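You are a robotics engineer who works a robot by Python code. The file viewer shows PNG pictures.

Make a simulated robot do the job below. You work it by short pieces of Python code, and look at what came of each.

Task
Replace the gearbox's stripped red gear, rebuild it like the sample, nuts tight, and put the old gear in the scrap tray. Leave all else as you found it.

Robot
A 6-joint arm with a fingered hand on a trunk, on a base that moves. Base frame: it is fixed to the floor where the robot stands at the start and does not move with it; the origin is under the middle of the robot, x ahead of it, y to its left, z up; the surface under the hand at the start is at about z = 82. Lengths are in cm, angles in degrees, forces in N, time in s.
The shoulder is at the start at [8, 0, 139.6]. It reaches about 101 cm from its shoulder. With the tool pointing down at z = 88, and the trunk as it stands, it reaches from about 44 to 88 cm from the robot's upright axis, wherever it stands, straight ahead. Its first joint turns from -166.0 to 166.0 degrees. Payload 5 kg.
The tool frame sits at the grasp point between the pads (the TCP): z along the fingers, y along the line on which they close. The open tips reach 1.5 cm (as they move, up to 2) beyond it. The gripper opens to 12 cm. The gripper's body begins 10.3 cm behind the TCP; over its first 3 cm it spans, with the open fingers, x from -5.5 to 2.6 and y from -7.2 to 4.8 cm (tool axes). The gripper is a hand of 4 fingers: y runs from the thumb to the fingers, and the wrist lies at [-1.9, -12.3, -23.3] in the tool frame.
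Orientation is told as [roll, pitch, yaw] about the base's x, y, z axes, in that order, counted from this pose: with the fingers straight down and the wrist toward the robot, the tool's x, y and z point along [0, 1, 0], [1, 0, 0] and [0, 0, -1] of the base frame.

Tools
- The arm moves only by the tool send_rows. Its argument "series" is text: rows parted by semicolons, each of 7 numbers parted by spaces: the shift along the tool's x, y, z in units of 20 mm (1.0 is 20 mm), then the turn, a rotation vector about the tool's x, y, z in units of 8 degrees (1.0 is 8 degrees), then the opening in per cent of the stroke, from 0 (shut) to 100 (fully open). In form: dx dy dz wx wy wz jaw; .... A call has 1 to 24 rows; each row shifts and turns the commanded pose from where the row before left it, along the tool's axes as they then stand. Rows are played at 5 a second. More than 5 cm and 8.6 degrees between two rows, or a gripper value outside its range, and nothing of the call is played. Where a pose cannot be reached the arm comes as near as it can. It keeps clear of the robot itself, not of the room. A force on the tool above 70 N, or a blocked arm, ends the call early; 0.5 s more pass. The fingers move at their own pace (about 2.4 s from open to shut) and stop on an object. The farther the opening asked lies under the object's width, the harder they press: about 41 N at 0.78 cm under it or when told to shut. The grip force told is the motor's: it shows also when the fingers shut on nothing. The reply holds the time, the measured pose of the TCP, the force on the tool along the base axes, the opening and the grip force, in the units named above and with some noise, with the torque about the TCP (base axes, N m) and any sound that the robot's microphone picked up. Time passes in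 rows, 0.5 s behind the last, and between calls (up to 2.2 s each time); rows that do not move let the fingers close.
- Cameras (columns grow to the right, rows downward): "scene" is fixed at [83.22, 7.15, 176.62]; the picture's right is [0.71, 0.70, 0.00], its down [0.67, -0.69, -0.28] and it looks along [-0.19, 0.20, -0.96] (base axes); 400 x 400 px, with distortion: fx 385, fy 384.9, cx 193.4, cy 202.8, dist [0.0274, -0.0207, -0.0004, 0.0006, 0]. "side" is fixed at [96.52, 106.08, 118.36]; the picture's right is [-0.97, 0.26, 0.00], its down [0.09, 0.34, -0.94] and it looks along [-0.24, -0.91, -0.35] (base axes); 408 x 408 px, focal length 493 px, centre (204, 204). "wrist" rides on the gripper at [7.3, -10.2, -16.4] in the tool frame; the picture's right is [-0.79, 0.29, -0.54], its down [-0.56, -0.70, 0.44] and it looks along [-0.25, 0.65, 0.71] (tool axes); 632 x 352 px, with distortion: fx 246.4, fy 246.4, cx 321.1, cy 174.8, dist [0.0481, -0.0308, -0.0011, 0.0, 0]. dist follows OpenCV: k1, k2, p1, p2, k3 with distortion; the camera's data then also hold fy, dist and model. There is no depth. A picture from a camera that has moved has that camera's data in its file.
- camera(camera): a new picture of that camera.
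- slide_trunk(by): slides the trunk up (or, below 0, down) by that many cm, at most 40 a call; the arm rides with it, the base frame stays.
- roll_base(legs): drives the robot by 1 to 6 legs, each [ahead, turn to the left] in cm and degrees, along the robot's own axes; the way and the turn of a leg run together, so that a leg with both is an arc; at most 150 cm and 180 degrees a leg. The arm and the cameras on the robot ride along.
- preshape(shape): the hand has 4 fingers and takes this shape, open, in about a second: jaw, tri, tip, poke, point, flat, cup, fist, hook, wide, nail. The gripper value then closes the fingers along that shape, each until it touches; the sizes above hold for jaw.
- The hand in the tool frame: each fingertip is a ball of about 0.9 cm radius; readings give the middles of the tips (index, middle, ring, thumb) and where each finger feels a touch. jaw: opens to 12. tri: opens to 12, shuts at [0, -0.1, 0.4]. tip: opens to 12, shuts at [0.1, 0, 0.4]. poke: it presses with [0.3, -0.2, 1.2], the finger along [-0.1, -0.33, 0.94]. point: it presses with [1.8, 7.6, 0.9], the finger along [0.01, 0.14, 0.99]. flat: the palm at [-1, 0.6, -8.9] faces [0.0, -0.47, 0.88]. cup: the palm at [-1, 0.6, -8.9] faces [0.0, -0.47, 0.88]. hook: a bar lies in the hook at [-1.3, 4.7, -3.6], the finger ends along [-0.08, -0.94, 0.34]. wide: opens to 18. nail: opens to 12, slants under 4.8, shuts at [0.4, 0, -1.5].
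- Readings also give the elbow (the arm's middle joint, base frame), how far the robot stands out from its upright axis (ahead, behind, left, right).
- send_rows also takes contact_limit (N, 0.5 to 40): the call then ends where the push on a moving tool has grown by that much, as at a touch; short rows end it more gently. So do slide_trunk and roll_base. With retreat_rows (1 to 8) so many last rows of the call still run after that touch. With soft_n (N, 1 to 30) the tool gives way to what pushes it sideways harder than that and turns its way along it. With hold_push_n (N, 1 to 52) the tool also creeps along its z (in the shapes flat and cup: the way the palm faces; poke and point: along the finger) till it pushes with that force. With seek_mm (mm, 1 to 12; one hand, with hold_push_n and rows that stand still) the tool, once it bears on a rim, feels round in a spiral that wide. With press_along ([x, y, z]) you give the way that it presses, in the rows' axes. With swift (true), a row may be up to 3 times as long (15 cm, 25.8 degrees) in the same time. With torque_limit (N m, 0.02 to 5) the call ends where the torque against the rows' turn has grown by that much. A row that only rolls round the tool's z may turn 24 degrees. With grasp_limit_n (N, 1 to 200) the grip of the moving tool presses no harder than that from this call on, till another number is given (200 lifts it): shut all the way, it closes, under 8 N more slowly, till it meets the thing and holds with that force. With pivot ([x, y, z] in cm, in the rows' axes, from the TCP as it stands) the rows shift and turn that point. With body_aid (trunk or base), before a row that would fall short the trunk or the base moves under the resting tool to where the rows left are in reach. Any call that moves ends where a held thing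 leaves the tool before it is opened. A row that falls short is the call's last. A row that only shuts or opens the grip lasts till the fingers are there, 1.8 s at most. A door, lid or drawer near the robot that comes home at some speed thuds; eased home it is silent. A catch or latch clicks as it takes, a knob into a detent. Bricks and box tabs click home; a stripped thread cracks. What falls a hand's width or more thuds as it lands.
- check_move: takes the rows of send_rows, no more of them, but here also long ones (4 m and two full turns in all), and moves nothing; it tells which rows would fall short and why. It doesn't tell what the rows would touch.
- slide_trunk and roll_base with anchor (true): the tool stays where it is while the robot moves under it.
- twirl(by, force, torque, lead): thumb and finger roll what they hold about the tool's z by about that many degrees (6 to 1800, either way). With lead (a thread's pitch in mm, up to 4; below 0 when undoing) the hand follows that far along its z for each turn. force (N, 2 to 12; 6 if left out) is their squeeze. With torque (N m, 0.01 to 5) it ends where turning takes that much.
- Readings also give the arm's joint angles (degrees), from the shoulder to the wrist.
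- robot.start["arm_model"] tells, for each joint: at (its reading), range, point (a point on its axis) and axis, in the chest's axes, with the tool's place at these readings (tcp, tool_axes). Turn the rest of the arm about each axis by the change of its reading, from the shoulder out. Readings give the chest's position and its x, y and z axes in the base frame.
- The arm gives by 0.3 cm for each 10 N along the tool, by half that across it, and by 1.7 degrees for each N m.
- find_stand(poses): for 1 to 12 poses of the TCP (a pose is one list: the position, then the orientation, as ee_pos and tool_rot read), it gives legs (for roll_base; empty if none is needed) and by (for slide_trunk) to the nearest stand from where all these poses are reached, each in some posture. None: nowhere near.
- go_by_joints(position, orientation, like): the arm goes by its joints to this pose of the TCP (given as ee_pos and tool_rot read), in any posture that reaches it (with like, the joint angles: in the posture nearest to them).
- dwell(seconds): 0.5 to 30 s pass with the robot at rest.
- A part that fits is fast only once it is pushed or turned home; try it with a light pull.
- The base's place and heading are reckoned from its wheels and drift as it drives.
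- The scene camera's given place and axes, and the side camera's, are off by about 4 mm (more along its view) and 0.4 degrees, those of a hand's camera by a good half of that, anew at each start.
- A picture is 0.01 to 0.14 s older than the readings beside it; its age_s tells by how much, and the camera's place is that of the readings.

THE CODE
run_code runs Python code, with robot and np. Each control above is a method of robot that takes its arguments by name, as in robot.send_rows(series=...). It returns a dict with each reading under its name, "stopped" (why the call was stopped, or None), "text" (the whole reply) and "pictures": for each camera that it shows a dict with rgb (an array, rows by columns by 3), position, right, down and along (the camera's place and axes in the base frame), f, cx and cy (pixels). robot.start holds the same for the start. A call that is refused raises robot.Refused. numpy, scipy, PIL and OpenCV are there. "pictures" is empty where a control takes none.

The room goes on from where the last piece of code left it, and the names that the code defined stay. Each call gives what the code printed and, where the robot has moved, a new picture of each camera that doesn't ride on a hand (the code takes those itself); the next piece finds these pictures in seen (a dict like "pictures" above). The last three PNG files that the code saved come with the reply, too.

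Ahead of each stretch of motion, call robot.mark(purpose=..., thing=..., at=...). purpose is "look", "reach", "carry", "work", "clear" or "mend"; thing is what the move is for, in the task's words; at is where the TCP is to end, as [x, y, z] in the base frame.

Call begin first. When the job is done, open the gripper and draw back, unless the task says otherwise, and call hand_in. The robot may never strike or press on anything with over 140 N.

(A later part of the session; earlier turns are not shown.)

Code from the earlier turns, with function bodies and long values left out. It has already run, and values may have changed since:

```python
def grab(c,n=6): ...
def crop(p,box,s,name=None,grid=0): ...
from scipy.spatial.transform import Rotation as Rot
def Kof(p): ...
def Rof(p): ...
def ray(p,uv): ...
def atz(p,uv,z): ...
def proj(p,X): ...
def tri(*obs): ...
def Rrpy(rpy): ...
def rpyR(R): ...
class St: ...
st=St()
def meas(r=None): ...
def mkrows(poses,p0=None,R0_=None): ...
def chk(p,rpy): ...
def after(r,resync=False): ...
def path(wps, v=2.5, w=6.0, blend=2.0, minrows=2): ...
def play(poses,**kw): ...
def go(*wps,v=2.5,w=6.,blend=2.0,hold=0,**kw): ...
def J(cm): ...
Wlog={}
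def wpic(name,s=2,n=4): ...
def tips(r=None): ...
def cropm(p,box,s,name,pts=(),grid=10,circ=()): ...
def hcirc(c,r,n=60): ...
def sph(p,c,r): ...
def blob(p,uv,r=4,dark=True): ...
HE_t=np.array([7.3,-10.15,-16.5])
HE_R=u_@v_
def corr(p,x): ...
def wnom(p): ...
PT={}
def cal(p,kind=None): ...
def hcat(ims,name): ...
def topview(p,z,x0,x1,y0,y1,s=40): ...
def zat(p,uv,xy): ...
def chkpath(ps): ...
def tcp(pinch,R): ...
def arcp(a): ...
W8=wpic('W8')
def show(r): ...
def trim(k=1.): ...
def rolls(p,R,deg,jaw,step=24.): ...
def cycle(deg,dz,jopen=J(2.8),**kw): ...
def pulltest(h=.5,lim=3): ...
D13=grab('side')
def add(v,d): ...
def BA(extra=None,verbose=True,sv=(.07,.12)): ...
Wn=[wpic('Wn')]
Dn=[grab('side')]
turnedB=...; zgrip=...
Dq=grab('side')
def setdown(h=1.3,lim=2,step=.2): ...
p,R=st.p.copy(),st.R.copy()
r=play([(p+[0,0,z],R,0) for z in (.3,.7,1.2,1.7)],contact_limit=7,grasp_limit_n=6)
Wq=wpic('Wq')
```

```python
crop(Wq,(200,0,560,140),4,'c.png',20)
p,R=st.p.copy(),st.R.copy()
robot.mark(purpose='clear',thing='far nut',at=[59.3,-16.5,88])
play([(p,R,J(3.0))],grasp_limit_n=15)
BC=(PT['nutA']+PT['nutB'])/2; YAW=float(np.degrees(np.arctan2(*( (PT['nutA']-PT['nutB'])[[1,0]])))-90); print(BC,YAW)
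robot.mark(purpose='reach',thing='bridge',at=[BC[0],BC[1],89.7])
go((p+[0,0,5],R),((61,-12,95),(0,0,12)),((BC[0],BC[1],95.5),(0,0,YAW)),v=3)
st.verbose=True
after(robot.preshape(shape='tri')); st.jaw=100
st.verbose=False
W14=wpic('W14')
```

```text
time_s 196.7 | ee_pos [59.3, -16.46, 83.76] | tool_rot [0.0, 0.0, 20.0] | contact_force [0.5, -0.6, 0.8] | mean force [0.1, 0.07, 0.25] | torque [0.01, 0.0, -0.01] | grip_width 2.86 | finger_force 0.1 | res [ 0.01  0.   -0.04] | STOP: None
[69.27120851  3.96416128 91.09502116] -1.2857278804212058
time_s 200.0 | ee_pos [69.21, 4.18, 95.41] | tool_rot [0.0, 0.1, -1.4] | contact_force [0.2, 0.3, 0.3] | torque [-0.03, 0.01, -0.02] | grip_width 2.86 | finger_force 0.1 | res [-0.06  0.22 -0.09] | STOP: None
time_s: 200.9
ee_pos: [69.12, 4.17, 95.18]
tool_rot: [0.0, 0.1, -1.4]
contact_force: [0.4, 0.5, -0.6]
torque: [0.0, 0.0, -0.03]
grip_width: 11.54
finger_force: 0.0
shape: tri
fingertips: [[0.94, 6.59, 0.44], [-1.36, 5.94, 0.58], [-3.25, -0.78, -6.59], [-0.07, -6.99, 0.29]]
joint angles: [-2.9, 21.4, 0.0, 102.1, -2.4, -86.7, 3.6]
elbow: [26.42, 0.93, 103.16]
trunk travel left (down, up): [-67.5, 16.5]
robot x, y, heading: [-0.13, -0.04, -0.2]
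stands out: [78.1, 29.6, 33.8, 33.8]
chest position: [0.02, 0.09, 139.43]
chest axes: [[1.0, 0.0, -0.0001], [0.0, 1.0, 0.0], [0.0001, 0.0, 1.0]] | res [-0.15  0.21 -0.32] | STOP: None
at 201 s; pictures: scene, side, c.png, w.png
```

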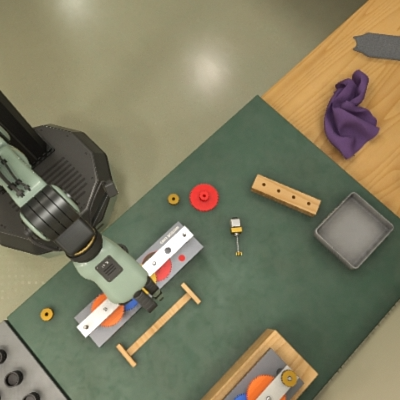

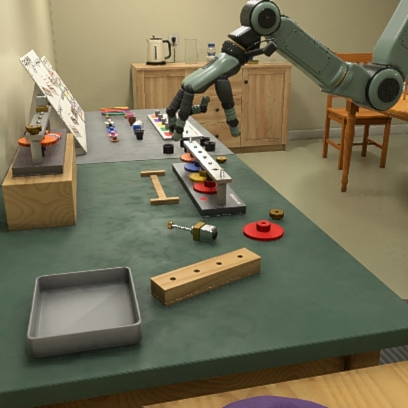

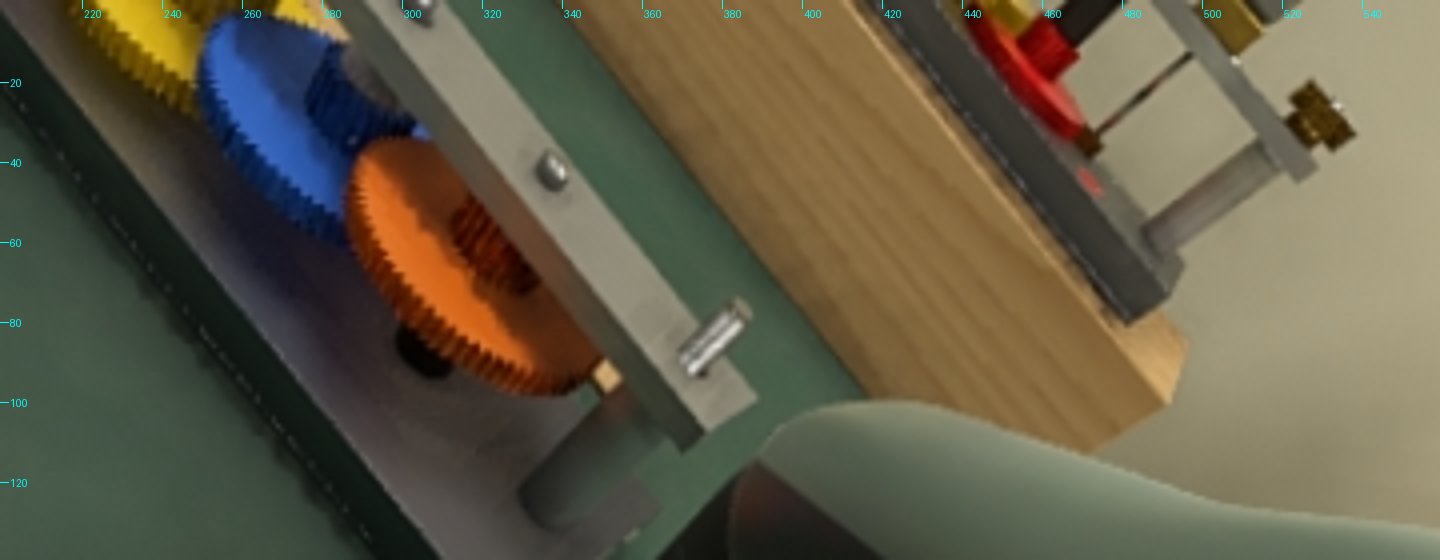

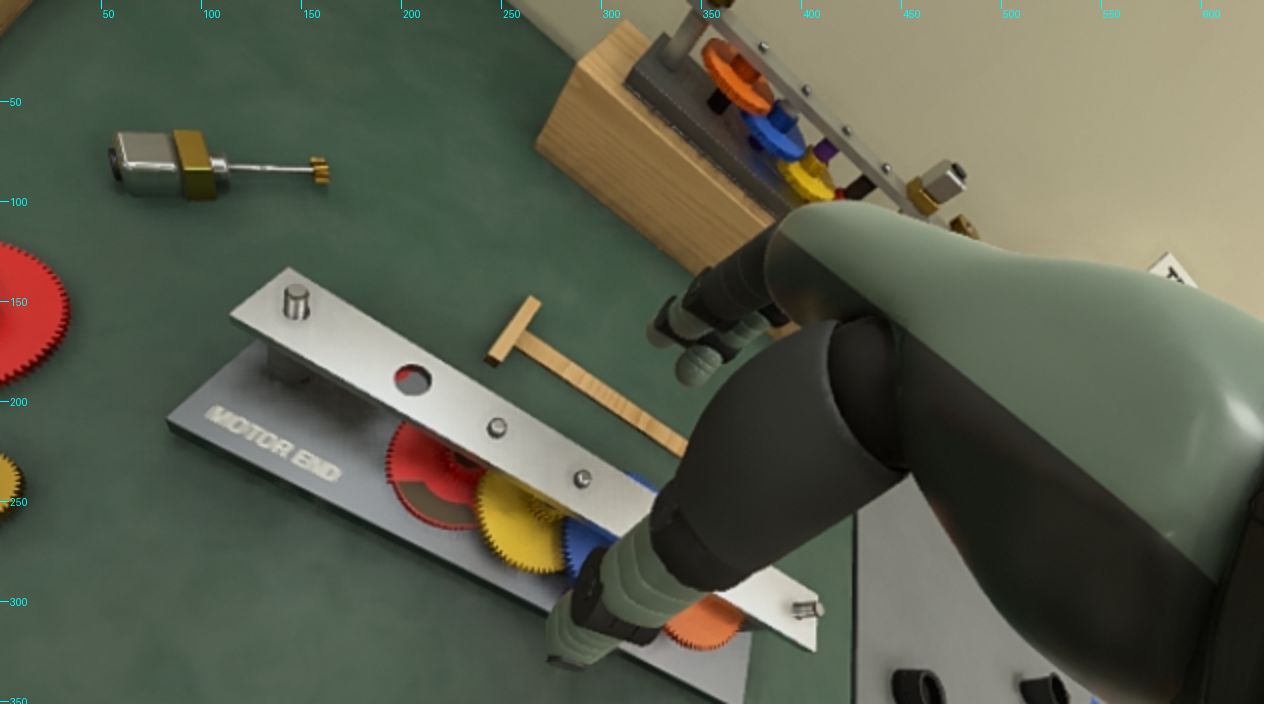

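```python
crop(W14,(300,0,500,130),7,'c.png',20)
trim(.7)
go(((BC[0],BC[1],92.5),(0,0,YAW),J(5)),((BC[0],BC[1],89.8),(0,0,YAW),J(3.8)),v=1.0)
D15=grab('side'); W15=wpic('W15'); T=tips()
hcat([cropm(cal(D15),(175,125,235,185),11,'a.png',[T[0],T[1],T[3]]),cropm(cal(W15),(280,170,380,290),6,'a.png',[T[0],T[1],T[3]])],'a.png')
print(st.last['fingertips'])
```

```text
time_s 202.8 | ee_pos [69.21, 3.77, 89.73] | tool_rot [0.0, 0.1, -1.4] | contact_force [-0.1, -0.8, 0.1] | torque [0.02, 0.02, 0.0] | grip_width 4.36 | finger_force 0.0 | res [-0.06 -0.19 -0.07] | STOP: None
[[1.12, 2.92, 0.55], [-1.08, 2.86, 0.45], [-3.26, -0.82, -6.48], [0.02, -3.19, 0.41]]
at 203 s; pictures: scene, side, c.png, w.png, a.png
```

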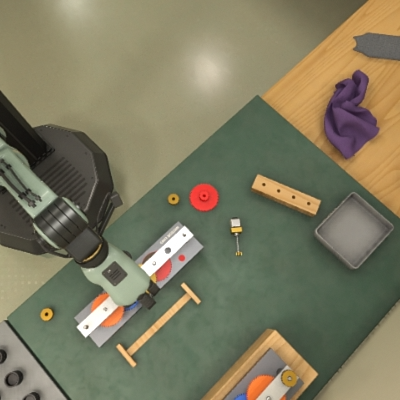

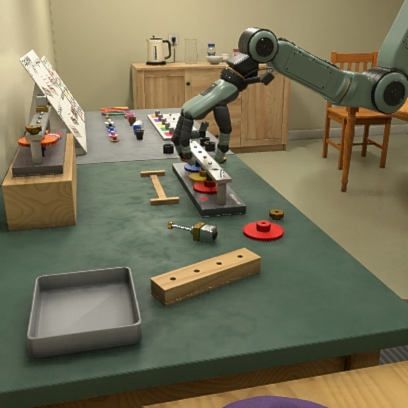

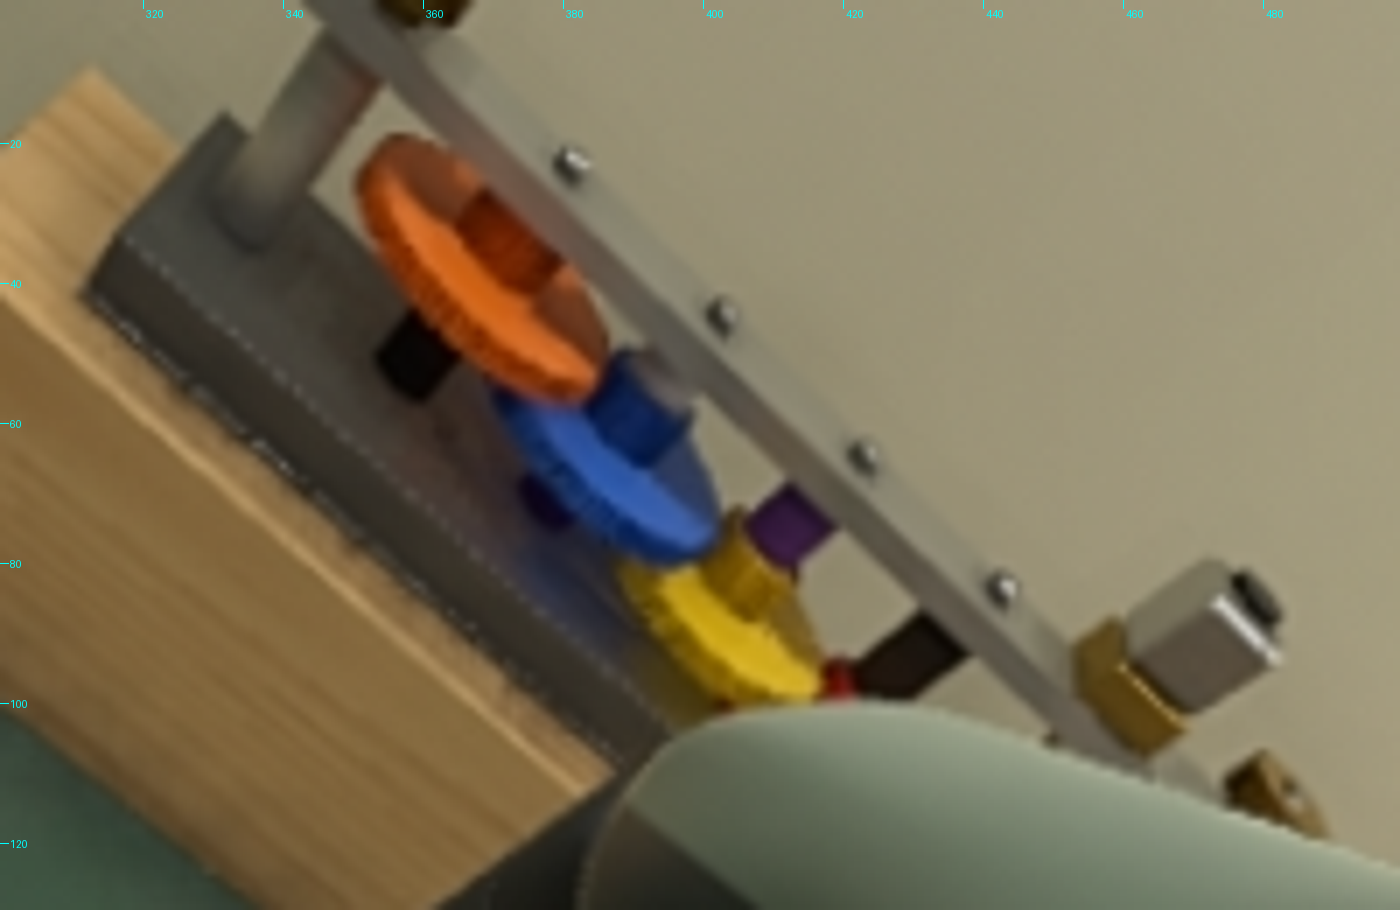

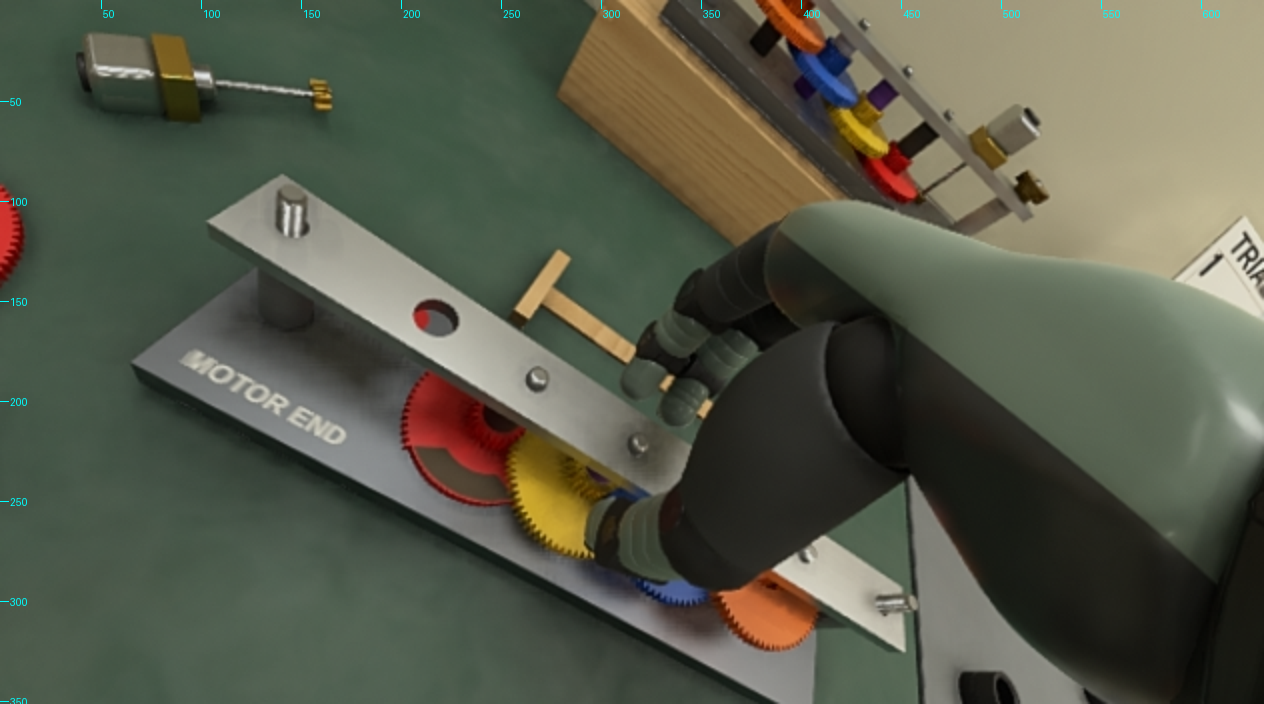

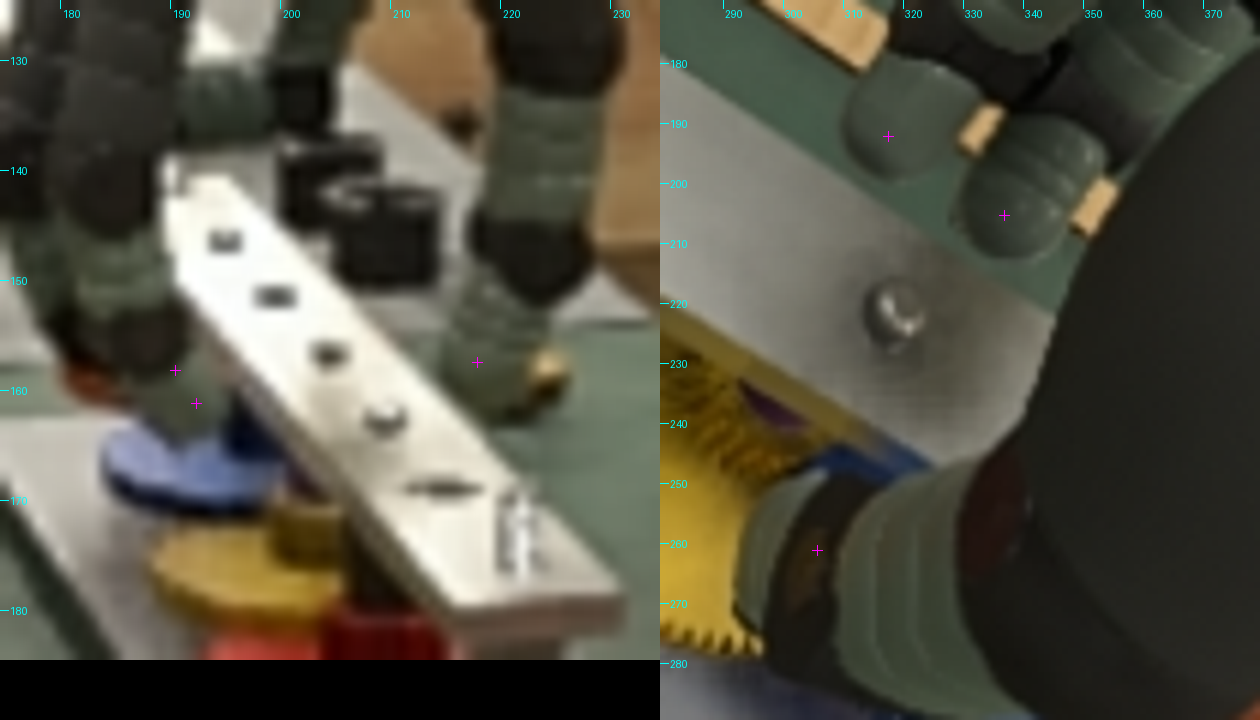

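```python
robot.mark(purpose='carry',thing='bridge',at=[79.25,0,84.3])
p=st.p+[.08,.1,-.15]; R=st.R.copy()
play([(p,R,st.jaw),(p,R,0),(p,R,0)],grasp_limit_n=25)
BR_GRIP=meas(); BR_CMD=p.copy(); print(st.last['fingertips'])
Wg=wpic('Wg'); Dg=grab('side')
r=play([(p+[0,0,z],R,0) for z in (.2,.5,.8,1.2,1.6,2.0,2.5,3.0,3.0,3.0)],contact_limit=14)
W16=wpic('W16'); D16=grab('side')
hcat([crop(Dg,(170,115,250,215),8,None,10),crop(D16,(170,115,250,215),8,None,10)],'c.png')
```

```text
time_s 204.7 | ee_pos [69.41, 3.87, 89.51] | tool_rot [0.1, 0.0, -1.4] | contact_force [2.2, -0.1, -0.3] | mean force [2.41, -0.01, 0.14] | torque [0.0, -0.04, -0.01] | grip_width 2.25 | finger_force 25.3 | touch [[1.14, 1.29, 0.48], [-1.2, 1.31, 0.45], None, [-0.04, -1.66, 0.25]] | res [ 0.06 -0.19 -0.14] | STOP: None
[[1.12, 1.93, 0.45], [-1.16, 1.93, 0.42], [-3.32, -0.72, -7.45], [0.01, -2.41, 0.29]]
time_s 206.9 | ee_pos [69.34, 3.96, 92.46] | tool_rot [0.2, 0.3, -1.1] | contact_force [-0.9, 6.8, -3.1] | mean force [-0.72, 6.78, -3.8] | torque [-0.02, -0.06, 0.06] | grip_width 2.22 | finger_force 25.5 | touch [[1.13, 1.28, 0.5], [-1.15, 1.17, 0.45], None, [0.14, -1.74, 0.28]] | res [-0.01 -0.1  -0.19] | STOP: None
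at 207 s; pictures: scene, side, w.png, c.png
```

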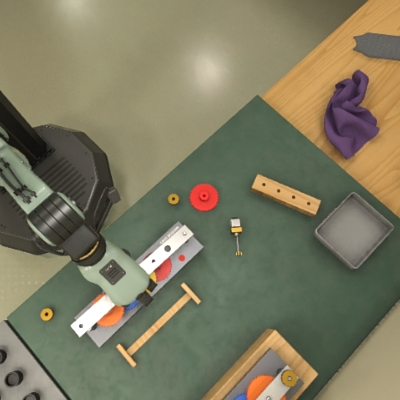

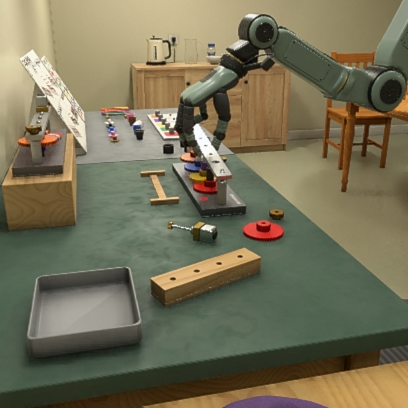

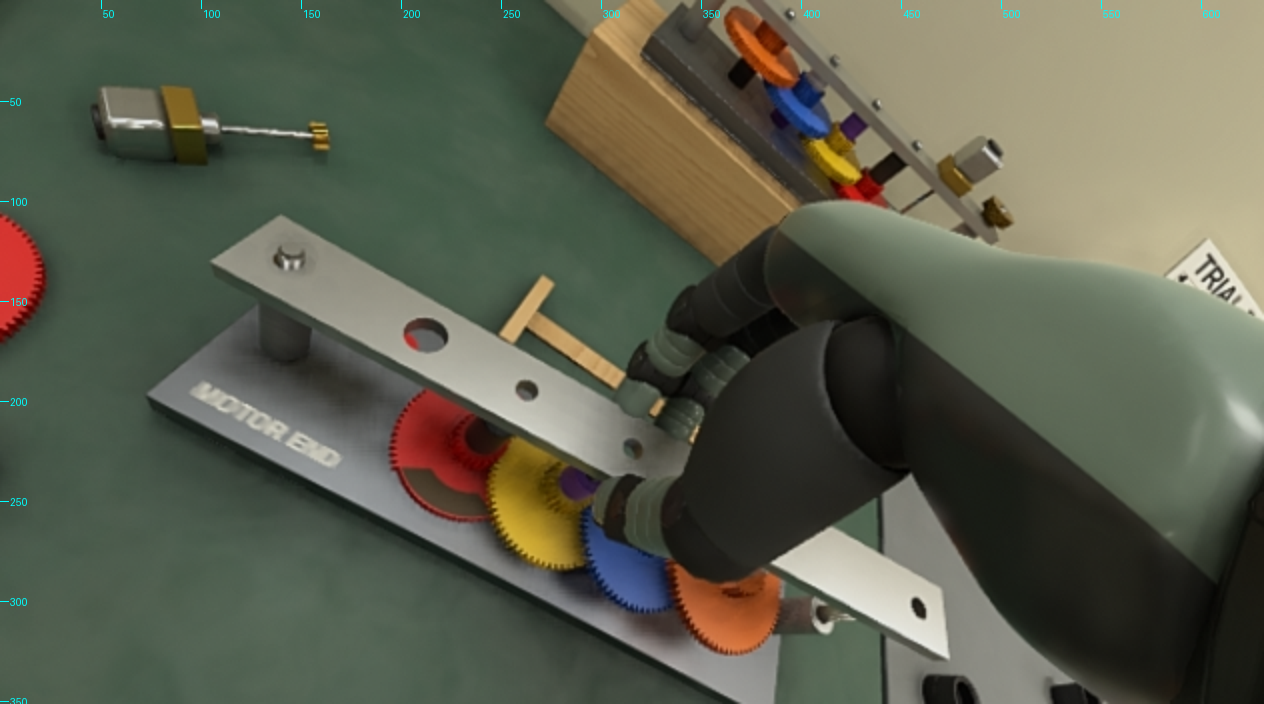

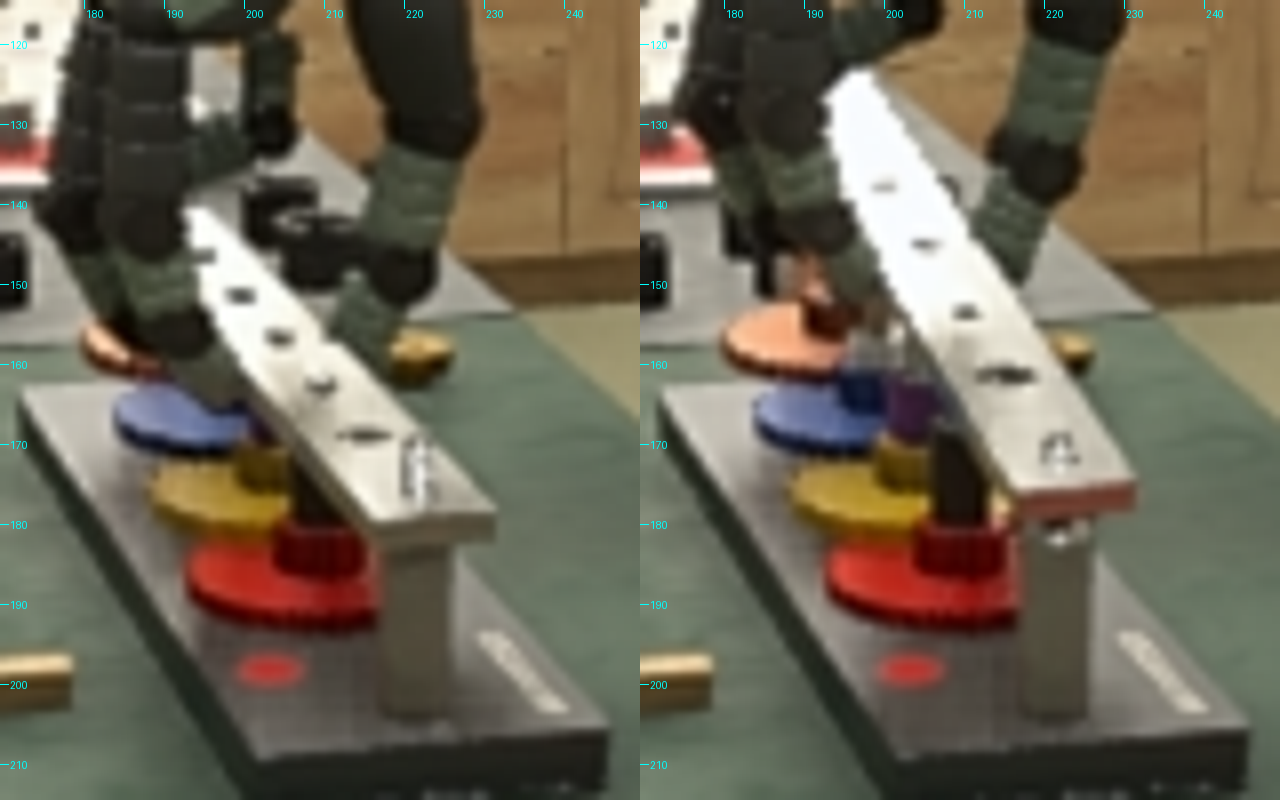

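```python
robot.mark(purpose='mend',thing='bridge',at=[69.35,4,92.6])
PB=np.array([0,-.2,.4]); c0=st.p+st.R@PB; Rb=st.R.copy()
def rollpose(c,R,a,axis=None):
    ax=R[:,1] if axis is None else np.array(axis,float)
    Rn=Rot.from_rotvec(np.radians(a)*ax).as_matrix()@R; return (c-Rn@PB,Rn,0)
th0=8.3
r=play([rollpose(c0+[0,.08,0],Rb,0),rollpose(c0+[0,.16,-.1],Rb,0),rollpose(c0+[0,.16,-.1],Rb,0),rollpose(c0+[0,.16,-.1],Rb,0)])
ps=[rollpose(c0+[0,14.5*(1-np.cos(np.radians(th0-a)))+.01,-.1],Rb,a) for a in np.linspace(1,th0,8)]
r=play(ps+[ps[-1]]*2,contact_limit=10)
W17=wpic('W17'); D17=grab('side')
hcat([crop(D16,(170,115,250,215),8,None,10),crop(D17,(170,115,250,215),8,None,10)],'c.png')
```

```text
time_s 207.8 | ee_pos [69.51, 3.92, 92.53] | tool_rot [-0.1, 0.1, -1.3] | contact_force [-0.2, 1.1, -3.2] | mean force [0.59, 1.45, -2.68] | torque [0.01, -0.03, 0.01] | grip_width 2.19 | finger_force 24.9 | touch [[1.09, 1.3, 0.48], [-1.25, 1.32, 0.32], None, [0.03, -1.69, 0.24]] | res [ 0.16 -0.3  -0.02] | STOP: None
time_s 210.0 | ee_pos [69.37, 3.81, 92.47] | tool_rot [8.2, 0.2, -1.5] | contact_force [0.3, -0.9, -1.1] | mean force [-0.4, -0.33, -1.62] | torque [-0.1, -0.01, 0.0] | grip_width 2.11 | finger_force 25.4 | touch [[1.01, 1.05, 0.42], [-1.14, 1.2, 0.4], None, [-0.09, -1.74, 0.29]] | res [ 0.02 -0.21 -0.08] | STOP: None
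at 210 s; pictures: scene, side, w.png, c.png
```

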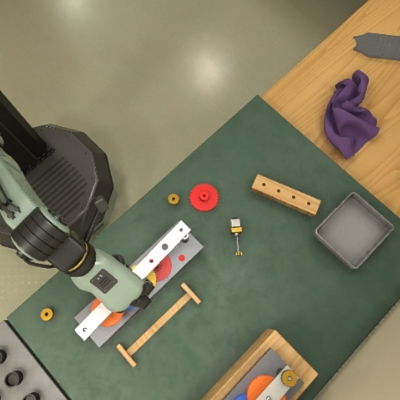

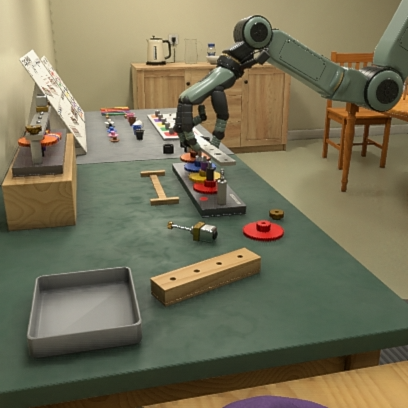

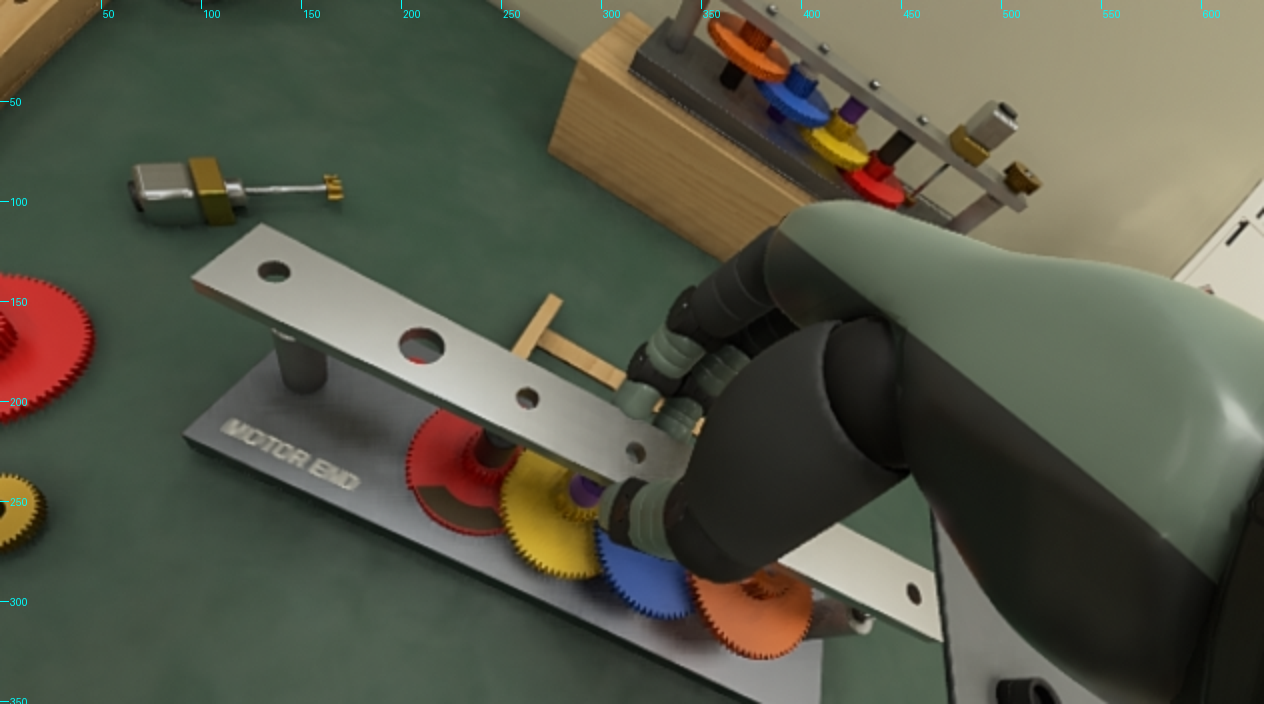

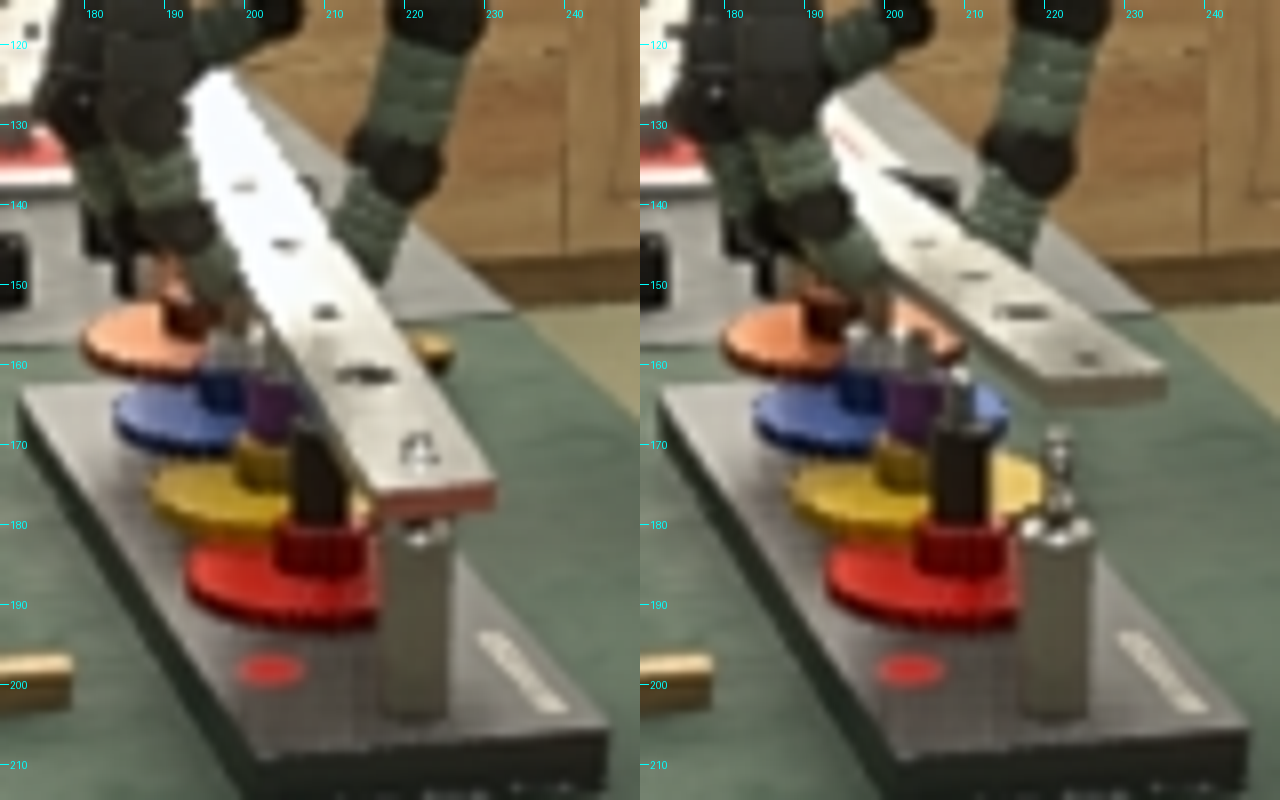

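```python
S17=grab('scene')
def eecam(p):
    R=Rof(p).T@HE_R; u,_,v=np.linalg.svd(R); R=u@v; return np.array(p['position'])-R@HE_t,R
for nm in['W2','W5','W7','W10','W12','W13','W14','W15','W17']:
    e,R=eecam(Wlog[nm]); print(nm,(e-Wlog[nm]['ee'][0]).round(2),np.degrees(Rot.from_matrix(R@Wlog[nm]['ee'][1].T).as_rotvec()).round(2))
crop(S17,(65,210,205,350),8,'a.png',10)
crop(W17,(85,100,485,340),3,'b.png',20)
```

```text
W2 [-0.03  0.03  0.17] [-0.01  0.01  0.12]
W5 [ 0.09 -0.09 -0.06] [-0.   -0.04 -0.07]
W7 [-0.05 -0.11  0.09] [-0.08 -0.05 -0.05]
W10 [ 0.01 -0.15  0.2 ] [0.02 0.05 0.04]
W12 [0.02 0.06 0.01] [ 0.07 -0.09  0.02]
W13 [ 0.01 -0.02  0.04] [-0.12  0.05  0.02]
W14 [-0.04  0.13  0.08] [ 0.27  0.   -0.01]
W15 [0.15 0.14 0.06] [ 0.18  0.07 -0.  ]
W17 [ 0.11 -0.04  0.1 ] [-0.02  0.05  0.04]
at 210 s; pictures: a.png, b.png
```

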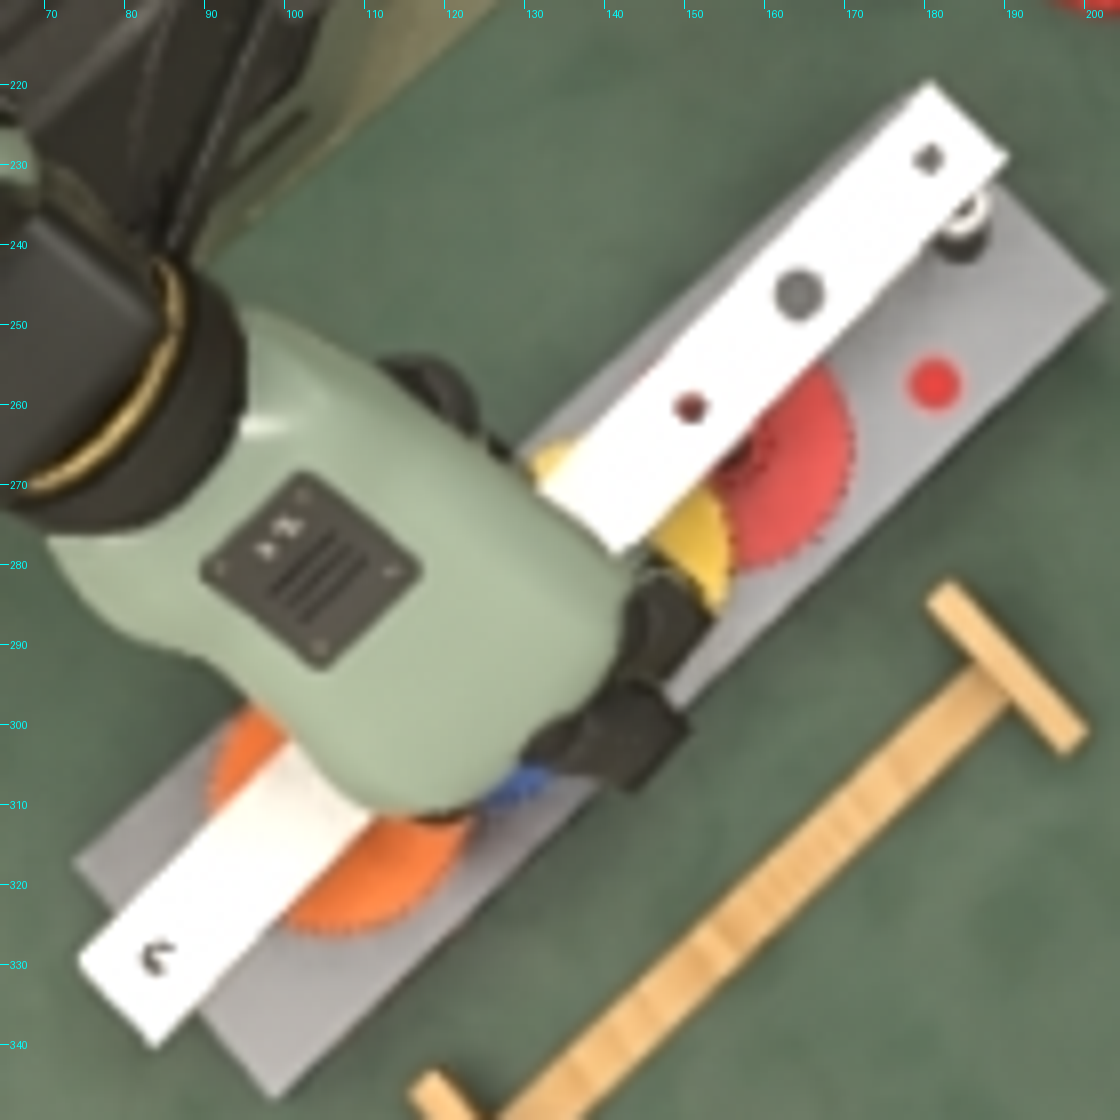

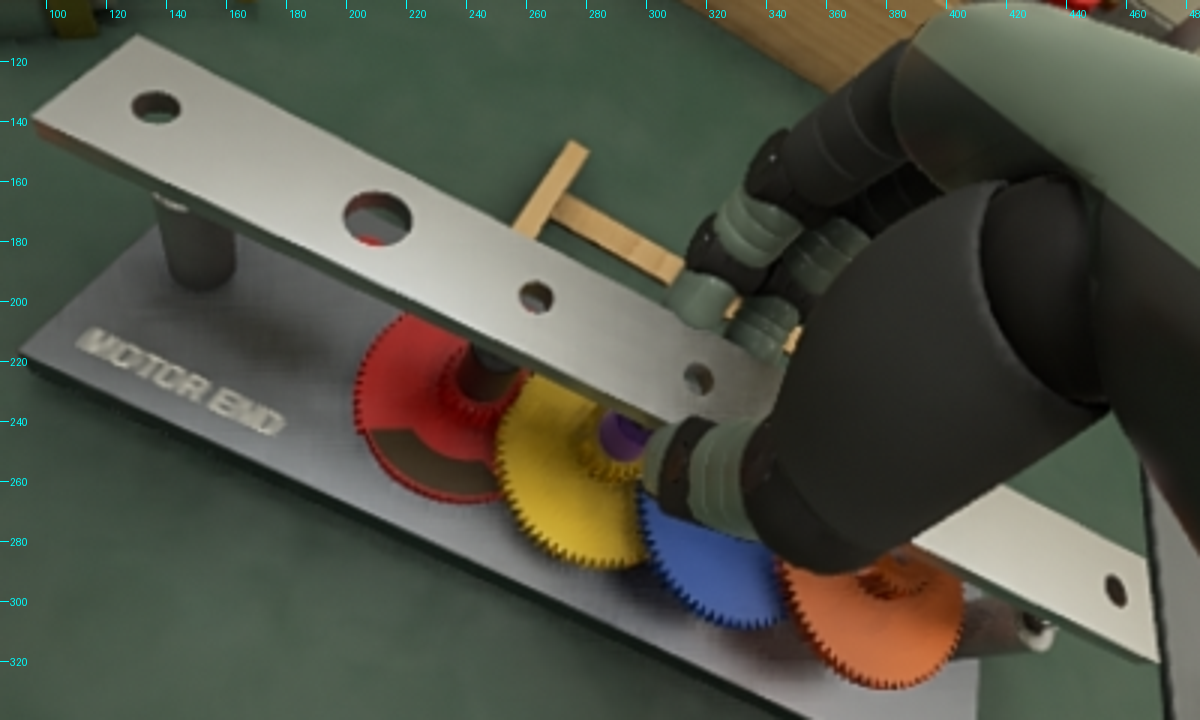

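```python
def wpic(name,s=2,n=4):
    p=grab('wrist',n); e1,R1=meas(); e2,R2=eecam(p)
    p['ee']=((e1+e2)/2,Rot.from_matrix([R1,R2]).mean().as_matrix()); Wlog[name]=p
    crop(p,(0,0,632,352),s,'w.png',50); return p
W17=wpic('W17')
hA,e1=tri((cal(S17),(180.5,229.2)),(cal(W17),(136.5,135.2)),(cal(D17),(225.3,159.2)))
hB,e2=tri((cal(S17),(84.2,329.3)),(cal(W17),(456.5,296.4)))
print(hA,e1,hB,e2,np.linalg.norm(hA-hB))
v=hA-hB; yawb=np.degrees(np.arctan2(-v[0],v[1])); tilt=np.degrees(np.arcsin(v[2]/np.linalg.norm(v))); cb=(hA+hB)/2
print('yaw',yawb,'tilt',tilt,'centre',cb,'tcp',W17['ee'][0])
dR=Rot.from_euler('z',-1.6-yawb,degrees=True).as_matrix()@Rot.from_euler('x',-tilt,degrees=True).as_matrix()
off=dR@(W17['ee'][0]-cb); Rr=dR@st.R
tgt=np.array([79.23,.47,83.25+.8])+off
st.p=W17['ee'][0].copy()
print(tgt,rpyR(Rr))
robot.mark(purpose='carry',thing='bridge',at=list(tgt.round(1)))
ps=path([((73,3,93.3),Rr),((78.6,tgt[1]+.3,91.5),Rr),(tgt+[0,0,4],Rr),(tgt+[0,0,.7],Rr)],v=1.8); print(chkpath(ps))
play(ps)
setdown(1.4,3)
BR_PARK=meas()
W18=wpic('W18'); D18=grab('side'); crop(D18,(120,130,250,240),9,'c.png',10)
```

```text
[68.79 18.26 93.01] [array([0. , 0.1]), array([ 0.2, -0.2]), array([0.1, 0. ])] [ 69.47 -10.79  92.02] [array([-0.1,  0. ]), array([-0.1, -0.2])] 29.07481728231495
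yaw 1.3409299968679718 tilt 1.951303346395153 centre [69.13   3.735 92.515] tcp [69.42320625  3.78841889 92.51750289]
[79.5255636   0.50835936 84.05068252] [ 6.34918755 -0.04377547 -4.22591257]
every row is in reach
time_s 212.7 | ee_pos [79.6, 0.62, 84.66] | tool_rot [6.2, 0.2, -4.2] | contact_force [0.7, -0.2, -1.2] | torque [-0.02, 0.03, 0.0] | grip_width 2.14 | finger_force 24.7 | touch [[0.99, 1.2, 0.51], [-1.18, 1.2, 0.43], None, [-0.08, -1.89, 0.19]] | res [ 0.07  0.11 -0.09] | STOP: None
time_s 214.4 | ee_pos [79.47, 0.64, 83.99] | tool_rot [6.1, 0.2, -4.2] | contact_force [0.3, 0.2, -1.8] | torque [-0.09, -0.01, 0.0] | grip_width 2.12 | finger_force 25.0 | touch [[1.02, 1.19, 0.49], [-1.12, 1.2, 0.47], None, [0.06, -1.8, 0.36]] | res [0. 0. 0.] | STOP: stopped in row 6: the force on the tool changed by as much as was asked; the commanded pose now lies on the row's line, as far along as the tool got
at 214 s; pictures: scene, side, w.png, c.png
```

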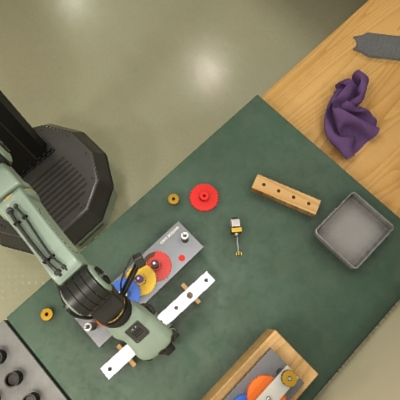

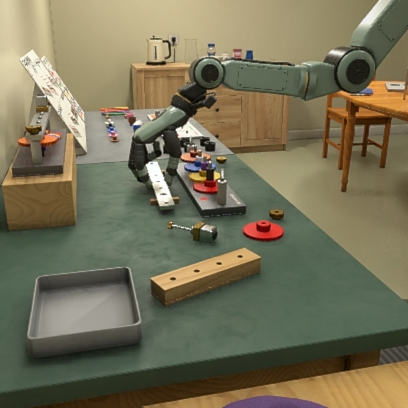

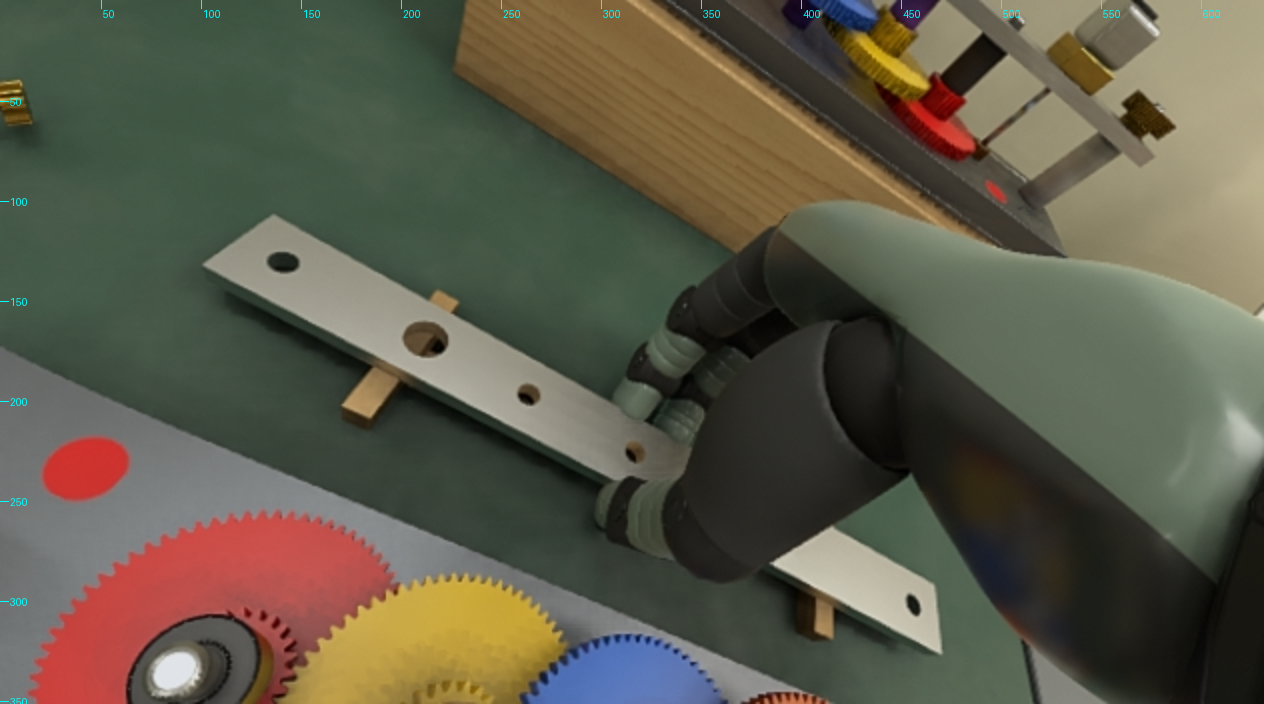

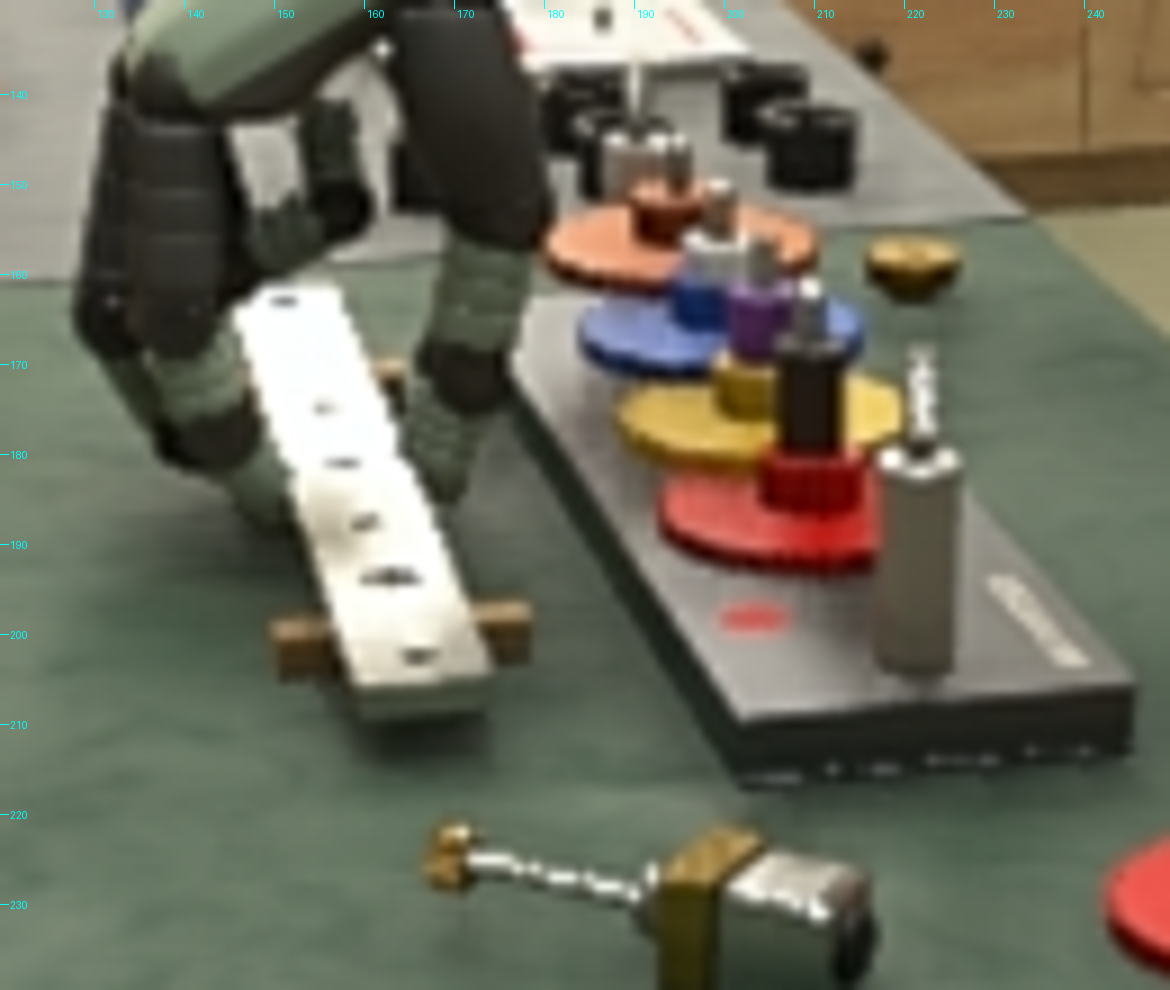

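```python
w8=cal(W8); c=PT['new']
# fit top hole position in W8, then heights
def fitz(p,uv,xy): return zat(p,uv,xy)
print(proj(w8,c))
cropm(w8,(80,165,270,352),7,'a.png',[c],circ=[hcirc(c,1.28),hcirc(c-[0,0,1.25],1.28),hcirc(c-[0,0,1.25],3.6),hcirc(c-[0,0,1.8],3.6)])
d=cal(D18); cs=[]
for k,n in enumerate(['sR','sY','sB','sO']):
    q=PT[n]; z=84.0+k*1.0
    cs+=[hcirc([q[0],q[1],z+.55],3.55),hcirc([q[0],q[1],z+1.8],1.25)]
cropm(d,(172,135,235,200),18,'b.png',[PT[n] for n in['sR','sY','sB','sO']],circ=cs,grid=5)
```

```text
[[231.55113605 266.54629027]]
at 214 s; pictures: a.png, b.png
```

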